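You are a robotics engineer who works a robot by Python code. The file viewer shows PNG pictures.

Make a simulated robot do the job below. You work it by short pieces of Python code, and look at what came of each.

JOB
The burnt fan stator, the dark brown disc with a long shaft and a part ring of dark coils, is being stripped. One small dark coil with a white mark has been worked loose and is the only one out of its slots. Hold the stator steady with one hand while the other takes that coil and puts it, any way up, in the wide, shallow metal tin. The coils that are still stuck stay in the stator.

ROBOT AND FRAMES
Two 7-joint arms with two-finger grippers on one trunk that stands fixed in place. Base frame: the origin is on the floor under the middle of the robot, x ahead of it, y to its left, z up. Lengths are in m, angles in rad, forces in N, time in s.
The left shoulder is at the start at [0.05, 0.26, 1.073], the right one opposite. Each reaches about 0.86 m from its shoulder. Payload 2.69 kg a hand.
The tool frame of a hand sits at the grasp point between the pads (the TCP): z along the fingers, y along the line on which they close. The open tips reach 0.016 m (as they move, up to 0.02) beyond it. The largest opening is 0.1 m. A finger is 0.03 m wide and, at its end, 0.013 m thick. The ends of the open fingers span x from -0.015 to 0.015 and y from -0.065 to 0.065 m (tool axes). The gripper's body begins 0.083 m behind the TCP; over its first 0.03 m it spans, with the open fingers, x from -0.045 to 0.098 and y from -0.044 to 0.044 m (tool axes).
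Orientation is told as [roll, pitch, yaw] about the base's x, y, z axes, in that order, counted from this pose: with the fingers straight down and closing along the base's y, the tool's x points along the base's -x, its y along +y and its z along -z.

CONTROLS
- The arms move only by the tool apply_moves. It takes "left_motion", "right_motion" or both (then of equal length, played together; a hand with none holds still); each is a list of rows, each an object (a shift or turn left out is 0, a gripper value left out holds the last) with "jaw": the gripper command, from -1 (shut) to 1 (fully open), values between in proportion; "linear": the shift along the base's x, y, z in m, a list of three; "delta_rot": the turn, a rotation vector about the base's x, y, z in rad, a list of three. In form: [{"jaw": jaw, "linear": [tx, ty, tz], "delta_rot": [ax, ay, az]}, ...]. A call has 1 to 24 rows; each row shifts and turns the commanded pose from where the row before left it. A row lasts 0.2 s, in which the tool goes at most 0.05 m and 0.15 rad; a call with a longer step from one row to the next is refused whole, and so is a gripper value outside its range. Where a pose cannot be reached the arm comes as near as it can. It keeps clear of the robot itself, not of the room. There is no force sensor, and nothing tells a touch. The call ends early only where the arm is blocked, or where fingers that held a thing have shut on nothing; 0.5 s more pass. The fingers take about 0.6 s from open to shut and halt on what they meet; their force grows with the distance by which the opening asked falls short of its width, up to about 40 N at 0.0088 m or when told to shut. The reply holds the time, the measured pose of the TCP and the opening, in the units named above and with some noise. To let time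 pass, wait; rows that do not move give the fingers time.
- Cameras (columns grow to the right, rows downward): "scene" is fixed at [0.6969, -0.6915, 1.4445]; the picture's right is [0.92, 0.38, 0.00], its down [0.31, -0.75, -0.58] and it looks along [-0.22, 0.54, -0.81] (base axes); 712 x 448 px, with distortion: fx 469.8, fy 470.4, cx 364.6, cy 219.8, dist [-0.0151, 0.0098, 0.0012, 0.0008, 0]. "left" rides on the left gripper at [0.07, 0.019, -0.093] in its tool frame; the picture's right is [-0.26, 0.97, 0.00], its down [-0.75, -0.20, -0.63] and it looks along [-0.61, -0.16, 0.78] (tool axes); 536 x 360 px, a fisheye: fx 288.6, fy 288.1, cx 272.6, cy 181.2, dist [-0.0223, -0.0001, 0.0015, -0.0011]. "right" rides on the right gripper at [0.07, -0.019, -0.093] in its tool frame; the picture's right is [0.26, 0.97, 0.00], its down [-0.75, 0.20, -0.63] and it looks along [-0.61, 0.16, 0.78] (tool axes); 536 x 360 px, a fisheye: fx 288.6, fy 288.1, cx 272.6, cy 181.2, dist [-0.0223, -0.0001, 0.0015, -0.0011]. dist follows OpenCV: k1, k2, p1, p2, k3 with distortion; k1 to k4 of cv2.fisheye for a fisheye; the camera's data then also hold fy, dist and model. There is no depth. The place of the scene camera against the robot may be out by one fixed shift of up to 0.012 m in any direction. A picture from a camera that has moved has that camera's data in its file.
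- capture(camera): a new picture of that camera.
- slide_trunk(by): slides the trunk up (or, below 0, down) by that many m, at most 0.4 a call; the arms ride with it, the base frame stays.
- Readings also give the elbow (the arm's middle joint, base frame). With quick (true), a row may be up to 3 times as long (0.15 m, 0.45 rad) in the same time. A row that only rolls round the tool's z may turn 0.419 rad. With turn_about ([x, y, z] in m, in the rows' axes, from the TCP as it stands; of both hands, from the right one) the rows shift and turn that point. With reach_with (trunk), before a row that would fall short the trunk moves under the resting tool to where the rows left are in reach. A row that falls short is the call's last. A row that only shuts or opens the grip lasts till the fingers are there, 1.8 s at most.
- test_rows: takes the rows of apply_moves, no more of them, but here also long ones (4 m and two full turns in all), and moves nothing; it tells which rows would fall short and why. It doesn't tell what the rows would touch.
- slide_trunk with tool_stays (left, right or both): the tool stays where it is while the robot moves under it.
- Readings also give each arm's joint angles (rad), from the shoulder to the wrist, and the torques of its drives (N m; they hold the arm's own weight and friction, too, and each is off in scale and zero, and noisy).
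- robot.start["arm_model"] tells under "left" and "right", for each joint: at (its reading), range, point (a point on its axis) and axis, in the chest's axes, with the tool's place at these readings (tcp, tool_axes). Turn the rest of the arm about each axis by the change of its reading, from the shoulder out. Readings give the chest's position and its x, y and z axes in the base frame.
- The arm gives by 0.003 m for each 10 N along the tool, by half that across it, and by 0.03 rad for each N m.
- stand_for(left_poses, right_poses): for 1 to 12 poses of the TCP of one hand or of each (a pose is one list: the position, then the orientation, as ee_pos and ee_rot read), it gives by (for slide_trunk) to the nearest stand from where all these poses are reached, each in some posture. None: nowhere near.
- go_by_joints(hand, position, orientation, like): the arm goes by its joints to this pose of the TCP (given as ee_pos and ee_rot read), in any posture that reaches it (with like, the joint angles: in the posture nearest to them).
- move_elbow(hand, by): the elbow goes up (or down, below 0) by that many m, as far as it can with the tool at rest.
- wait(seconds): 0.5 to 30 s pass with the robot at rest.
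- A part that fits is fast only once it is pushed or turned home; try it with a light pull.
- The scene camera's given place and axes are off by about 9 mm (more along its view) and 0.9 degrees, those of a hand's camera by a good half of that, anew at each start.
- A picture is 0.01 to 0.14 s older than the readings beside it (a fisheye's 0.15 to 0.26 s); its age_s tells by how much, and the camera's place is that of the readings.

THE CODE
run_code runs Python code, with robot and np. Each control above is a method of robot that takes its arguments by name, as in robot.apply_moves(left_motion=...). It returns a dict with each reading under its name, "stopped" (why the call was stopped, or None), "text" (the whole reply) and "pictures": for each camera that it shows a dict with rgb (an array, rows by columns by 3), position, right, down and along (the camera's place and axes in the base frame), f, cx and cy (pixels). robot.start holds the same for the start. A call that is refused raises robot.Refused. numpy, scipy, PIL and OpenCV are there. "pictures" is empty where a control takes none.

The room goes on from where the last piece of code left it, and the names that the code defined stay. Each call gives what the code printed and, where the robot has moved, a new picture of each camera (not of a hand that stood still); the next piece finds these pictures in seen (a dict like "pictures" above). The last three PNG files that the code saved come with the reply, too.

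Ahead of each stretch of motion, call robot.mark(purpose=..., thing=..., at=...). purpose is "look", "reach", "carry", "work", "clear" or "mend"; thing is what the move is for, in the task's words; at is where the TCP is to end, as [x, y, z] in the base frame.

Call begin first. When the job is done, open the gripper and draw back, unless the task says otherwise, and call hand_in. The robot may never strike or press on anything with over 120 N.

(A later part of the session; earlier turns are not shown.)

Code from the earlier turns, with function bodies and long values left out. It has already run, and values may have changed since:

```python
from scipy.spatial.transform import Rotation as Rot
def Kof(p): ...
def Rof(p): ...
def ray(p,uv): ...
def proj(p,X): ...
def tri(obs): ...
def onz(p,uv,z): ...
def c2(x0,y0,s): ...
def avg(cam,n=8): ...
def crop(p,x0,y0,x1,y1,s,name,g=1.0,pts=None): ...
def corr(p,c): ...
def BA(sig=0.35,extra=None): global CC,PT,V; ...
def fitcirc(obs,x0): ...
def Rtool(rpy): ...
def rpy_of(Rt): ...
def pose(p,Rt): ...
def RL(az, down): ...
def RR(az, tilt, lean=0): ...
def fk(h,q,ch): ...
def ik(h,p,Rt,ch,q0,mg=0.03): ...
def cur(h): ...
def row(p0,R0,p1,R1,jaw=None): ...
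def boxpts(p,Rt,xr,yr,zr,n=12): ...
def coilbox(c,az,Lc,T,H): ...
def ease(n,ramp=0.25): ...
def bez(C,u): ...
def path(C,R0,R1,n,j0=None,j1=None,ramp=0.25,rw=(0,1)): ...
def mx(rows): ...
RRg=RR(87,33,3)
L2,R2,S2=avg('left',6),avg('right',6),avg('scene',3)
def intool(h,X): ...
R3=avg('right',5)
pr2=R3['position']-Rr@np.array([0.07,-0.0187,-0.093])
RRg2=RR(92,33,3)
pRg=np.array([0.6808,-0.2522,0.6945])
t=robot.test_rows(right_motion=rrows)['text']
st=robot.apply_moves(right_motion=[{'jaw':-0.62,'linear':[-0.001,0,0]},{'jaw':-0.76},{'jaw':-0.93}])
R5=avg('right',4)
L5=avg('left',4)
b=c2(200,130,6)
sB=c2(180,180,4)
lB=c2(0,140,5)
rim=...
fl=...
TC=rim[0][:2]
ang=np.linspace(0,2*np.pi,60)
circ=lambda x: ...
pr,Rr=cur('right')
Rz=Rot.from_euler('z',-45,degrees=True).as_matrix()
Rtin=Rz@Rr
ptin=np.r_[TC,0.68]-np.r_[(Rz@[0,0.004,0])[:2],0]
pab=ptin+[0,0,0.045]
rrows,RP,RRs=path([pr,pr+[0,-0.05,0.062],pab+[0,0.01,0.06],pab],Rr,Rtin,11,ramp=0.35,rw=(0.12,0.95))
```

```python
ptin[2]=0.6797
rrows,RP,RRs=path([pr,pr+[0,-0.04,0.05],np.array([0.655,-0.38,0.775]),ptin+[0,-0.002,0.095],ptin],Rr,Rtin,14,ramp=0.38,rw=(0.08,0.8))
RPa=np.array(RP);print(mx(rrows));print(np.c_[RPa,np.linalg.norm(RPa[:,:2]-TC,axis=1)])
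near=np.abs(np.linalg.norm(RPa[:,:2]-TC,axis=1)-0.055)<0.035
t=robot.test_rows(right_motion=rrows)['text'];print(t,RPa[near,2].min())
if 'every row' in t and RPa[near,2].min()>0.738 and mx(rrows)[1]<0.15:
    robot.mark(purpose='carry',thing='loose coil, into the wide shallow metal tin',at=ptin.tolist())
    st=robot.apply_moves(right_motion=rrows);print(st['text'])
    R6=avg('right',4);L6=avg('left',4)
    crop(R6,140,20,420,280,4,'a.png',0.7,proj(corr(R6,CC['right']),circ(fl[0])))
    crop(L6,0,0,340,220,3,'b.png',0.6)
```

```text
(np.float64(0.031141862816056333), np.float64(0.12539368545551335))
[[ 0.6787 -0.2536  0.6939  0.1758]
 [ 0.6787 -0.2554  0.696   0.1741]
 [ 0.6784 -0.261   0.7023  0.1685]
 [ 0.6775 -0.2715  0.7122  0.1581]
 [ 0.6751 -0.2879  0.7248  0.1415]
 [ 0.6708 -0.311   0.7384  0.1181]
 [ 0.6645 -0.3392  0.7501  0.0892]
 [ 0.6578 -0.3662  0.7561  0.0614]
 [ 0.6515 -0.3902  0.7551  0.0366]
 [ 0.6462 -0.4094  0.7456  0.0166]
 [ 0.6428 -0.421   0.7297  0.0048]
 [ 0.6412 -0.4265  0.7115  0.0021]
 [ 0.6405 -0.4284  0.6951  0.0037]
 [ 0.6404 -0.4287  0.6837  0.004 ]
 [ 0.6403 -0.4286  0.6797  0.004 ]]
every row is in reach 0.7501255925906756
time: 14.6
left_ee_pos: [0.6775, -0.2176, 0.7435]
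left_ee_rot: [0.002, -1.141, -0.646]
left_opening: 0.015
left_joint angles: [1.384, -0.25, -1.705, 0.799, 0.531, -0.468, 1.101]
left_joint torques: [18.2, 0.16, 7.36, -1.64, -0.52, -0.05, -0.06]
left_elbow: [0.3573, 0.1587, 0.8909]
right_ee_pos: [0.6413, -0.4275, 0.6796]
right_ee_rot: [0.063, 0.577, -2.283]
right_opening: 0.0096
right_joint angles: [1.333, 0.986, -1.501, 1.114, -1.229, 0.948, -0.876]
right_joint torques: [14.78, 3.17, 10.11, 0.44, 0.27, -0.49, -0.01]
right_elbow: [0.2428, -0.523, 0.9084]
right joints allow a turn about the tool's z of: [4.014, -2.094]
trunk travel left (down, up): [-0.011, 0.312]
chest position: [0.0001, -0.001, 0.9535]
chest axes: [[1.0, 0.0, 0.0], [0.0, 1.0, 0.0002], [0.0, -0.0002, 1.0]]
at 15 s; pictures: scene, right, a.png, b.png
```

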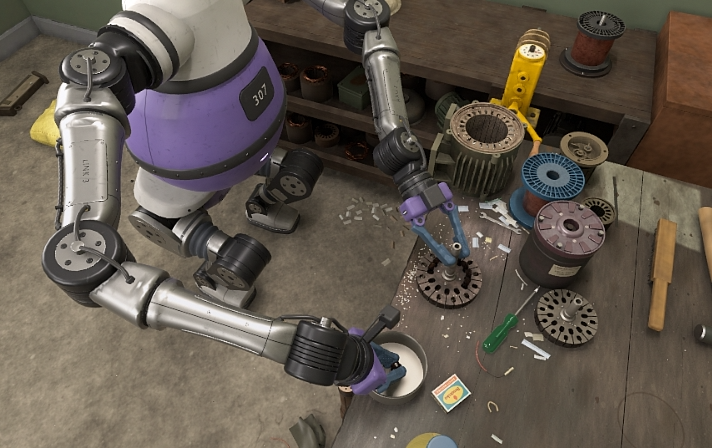

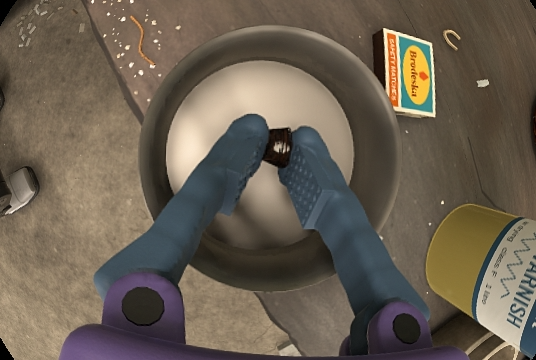

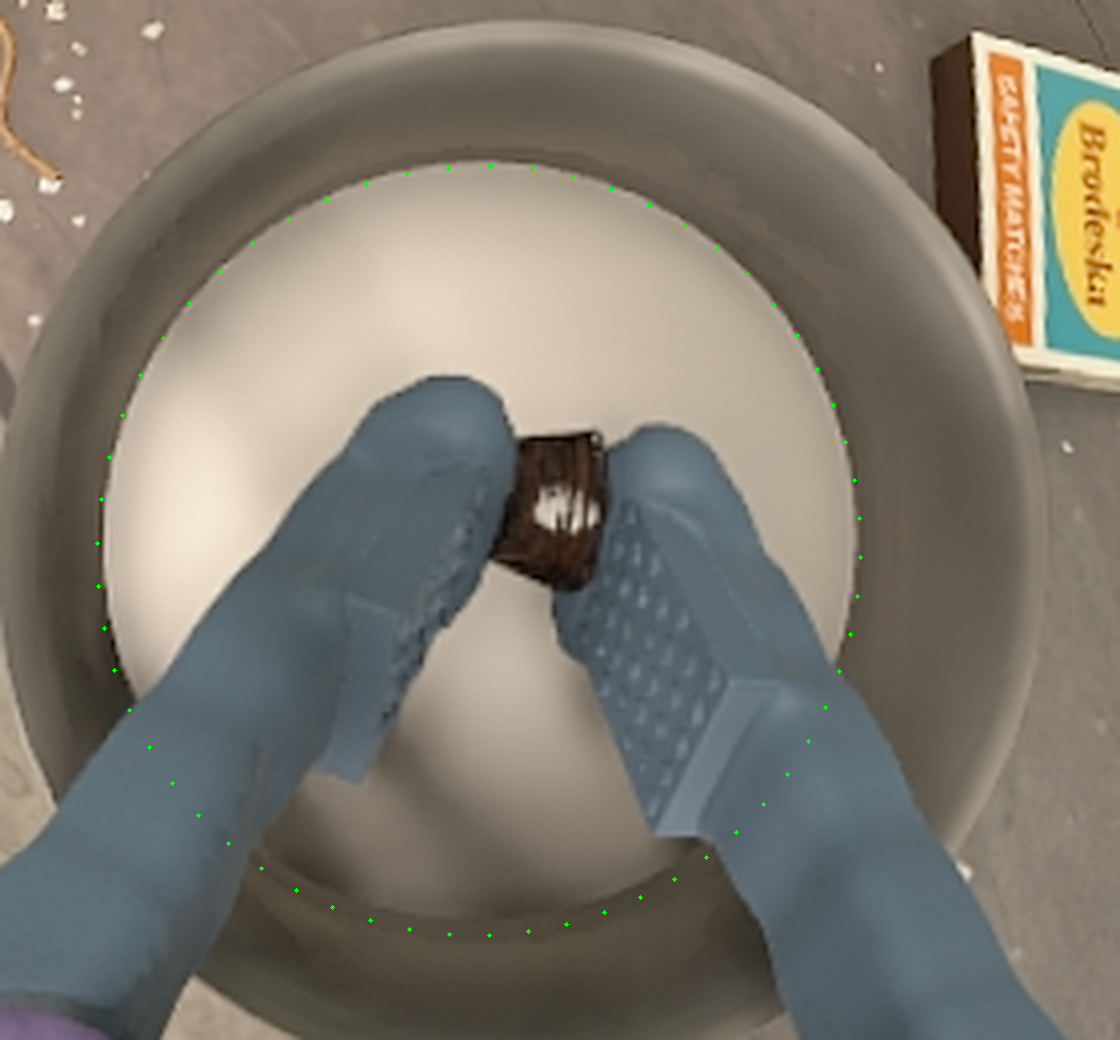

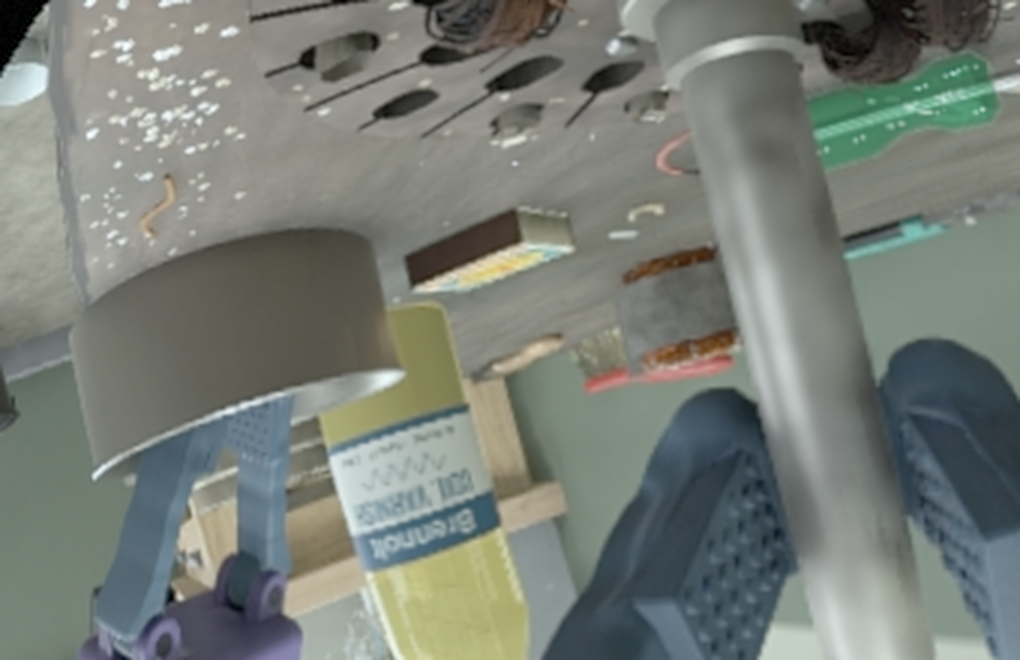

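```python
pr,Rr=cur('right');pl,Rl=cur('left')
pRe=pr+[-0.07,-0.005,0.15];pLe=pl-0.12*Rl[:,2]+[0,0,0.01]
up,RP,_=path([pr,pr+[-0.005,-0.005,0.09],pRe],Rr,Rr,8,ramp=0.4)
for r_,j in zip(up,[-0.3,-0.3,-0.3,-0.3,0.0,0.4,0.8,1.0]): r_['jaw']=j
rrows=[{'jaw':-0.65},{'jaw':-0.3}]+up
back,_,_=path([pl,pLe],Rl,Rl,6,0.0,1.0,ramp=0.4)
for r_ in back: r_['jaw']=min(1.0,r_['jaw'])
Z={'linear':[0,0,0]}
lrows=[dict(Z) for _ in range(6)]+[{'jaw':-0.5},{'jaw':0.0}]+back
rrows+=[dict(Z) for _ in range(len(lrows)-len(rrows))]
t=robot.test_rows(left_motion=lrows,right_motion=rrows)['text'];print(t)
if 'every row' in t:
    robot.mark(purpose='clear',thing='coil in the tin, then the stator',at=pRe.tolist())
    st=robot.apply_moves(left_motion=lrows,right_motion=rrows);print(st['text'])
    S7=avg('scene',5);R7=avg('right',3)
    crop(S7,340,220,520,420,5,'a.png',0.7,proj(V['S'],[PT[k] for k in ('riv1','riv2','i1','i4','top')]))
    crop(R7,140,0,420,220,4,'b.png',0.7)
```

```text
every row is in reach
time: 18.3
left_ee_pos: [0.59, -0.1506, 0.8062]
left_ee_rot: [0.002, -1.139, -0.646]
left_opening: 0.0999
left_joint angles: [1.473, 0.103, -1.635, 1.534, 0.421, -0.841, 1.269]
left_joint torques: [16.48, -1.04, 10.6, 0.16, -0.67, 0.43, -0.03]
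left_elbow: [0.3793, 0.2736, 0.9197]
right_ee_pos: [0.5715, -0.4337, 0.8309]
right_ee_rot: [0.064, 0.577, -2.288]
right_opening: 0.0996
right_joint angles: [1.607, 1.241, -1.468, 1.482, -1.286, 1.199, -0.627]
right_joint torques: [12.09, -0.89, 11.75, 0.14, 0.26, -0.53, 0.07]
right_elbow: [0.1775, -0.5643, 0.9573]
left joints allow a turn about the tool's z of: [5.585, -2.443]
right joints allow a turn about the tool's z of: [3.665, -2.269]
trunk travel left (down, up): [-0.011, 0.312]
chest position: [0.0011, 0.0004, 0.9512]
chest axes: [[1.0, 0.0, 0.0], [0.0, 1.0, 0.0], [0.0, 0.0, 1.0]]
at 18 s; pictures: scene, right, left, a.png, b.png
```

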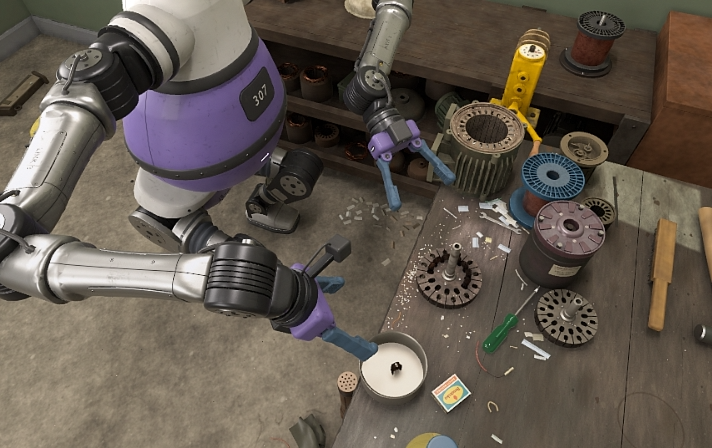

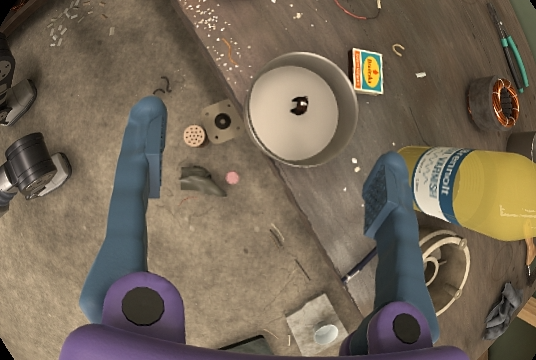

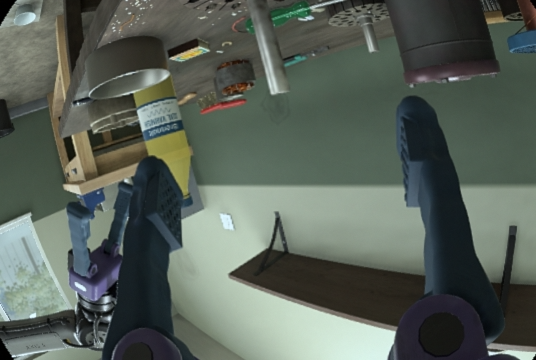

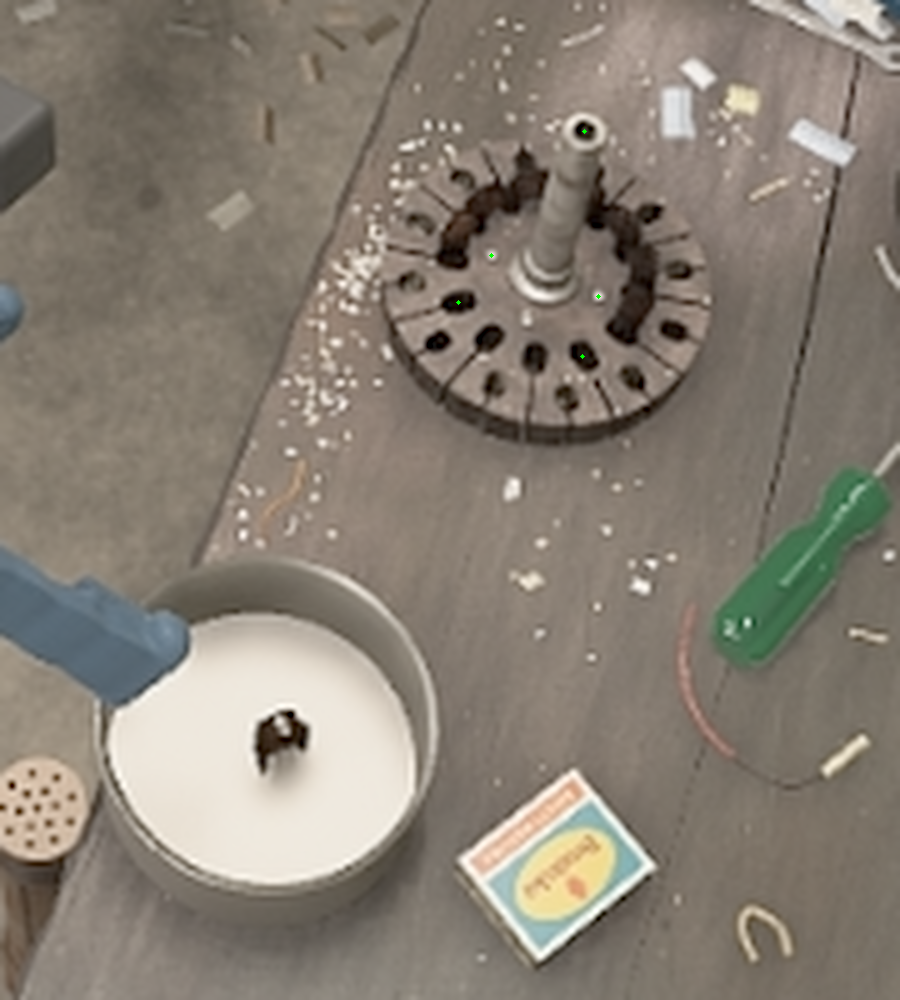

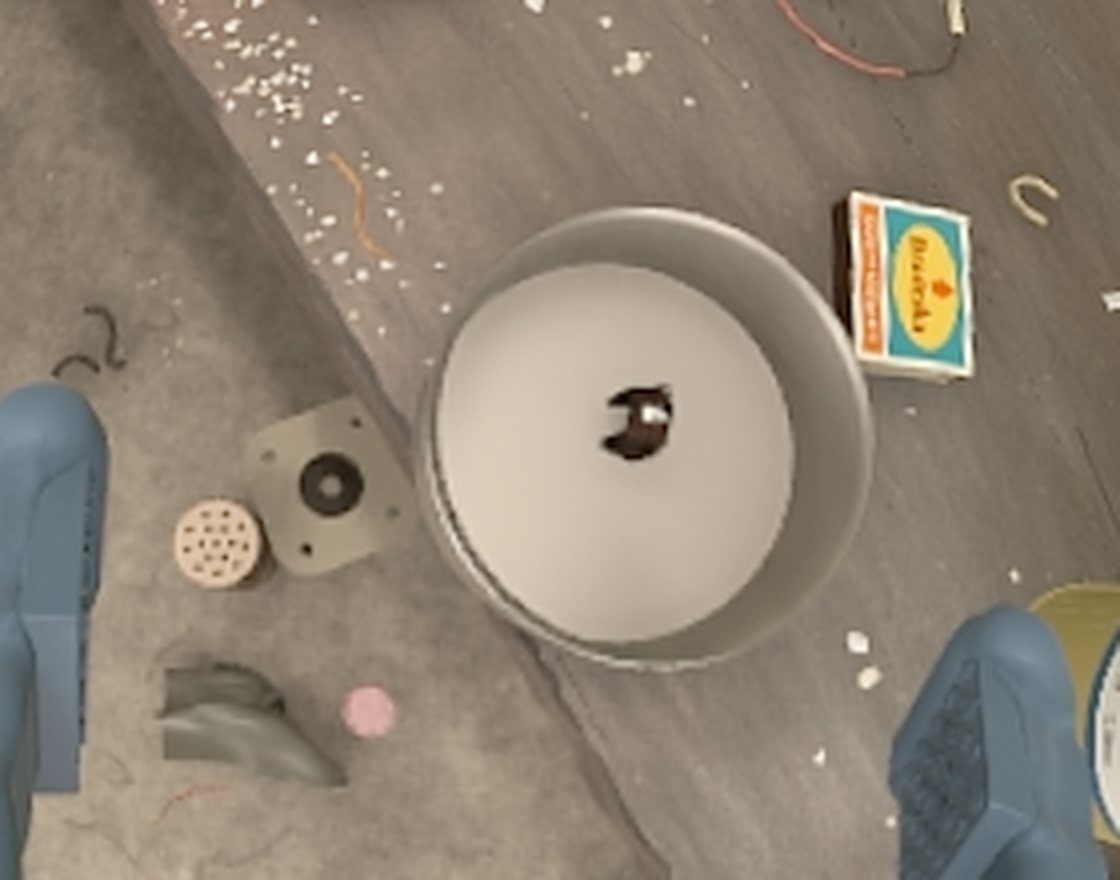

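Request:
hand_in()

```text
Handed in.
```

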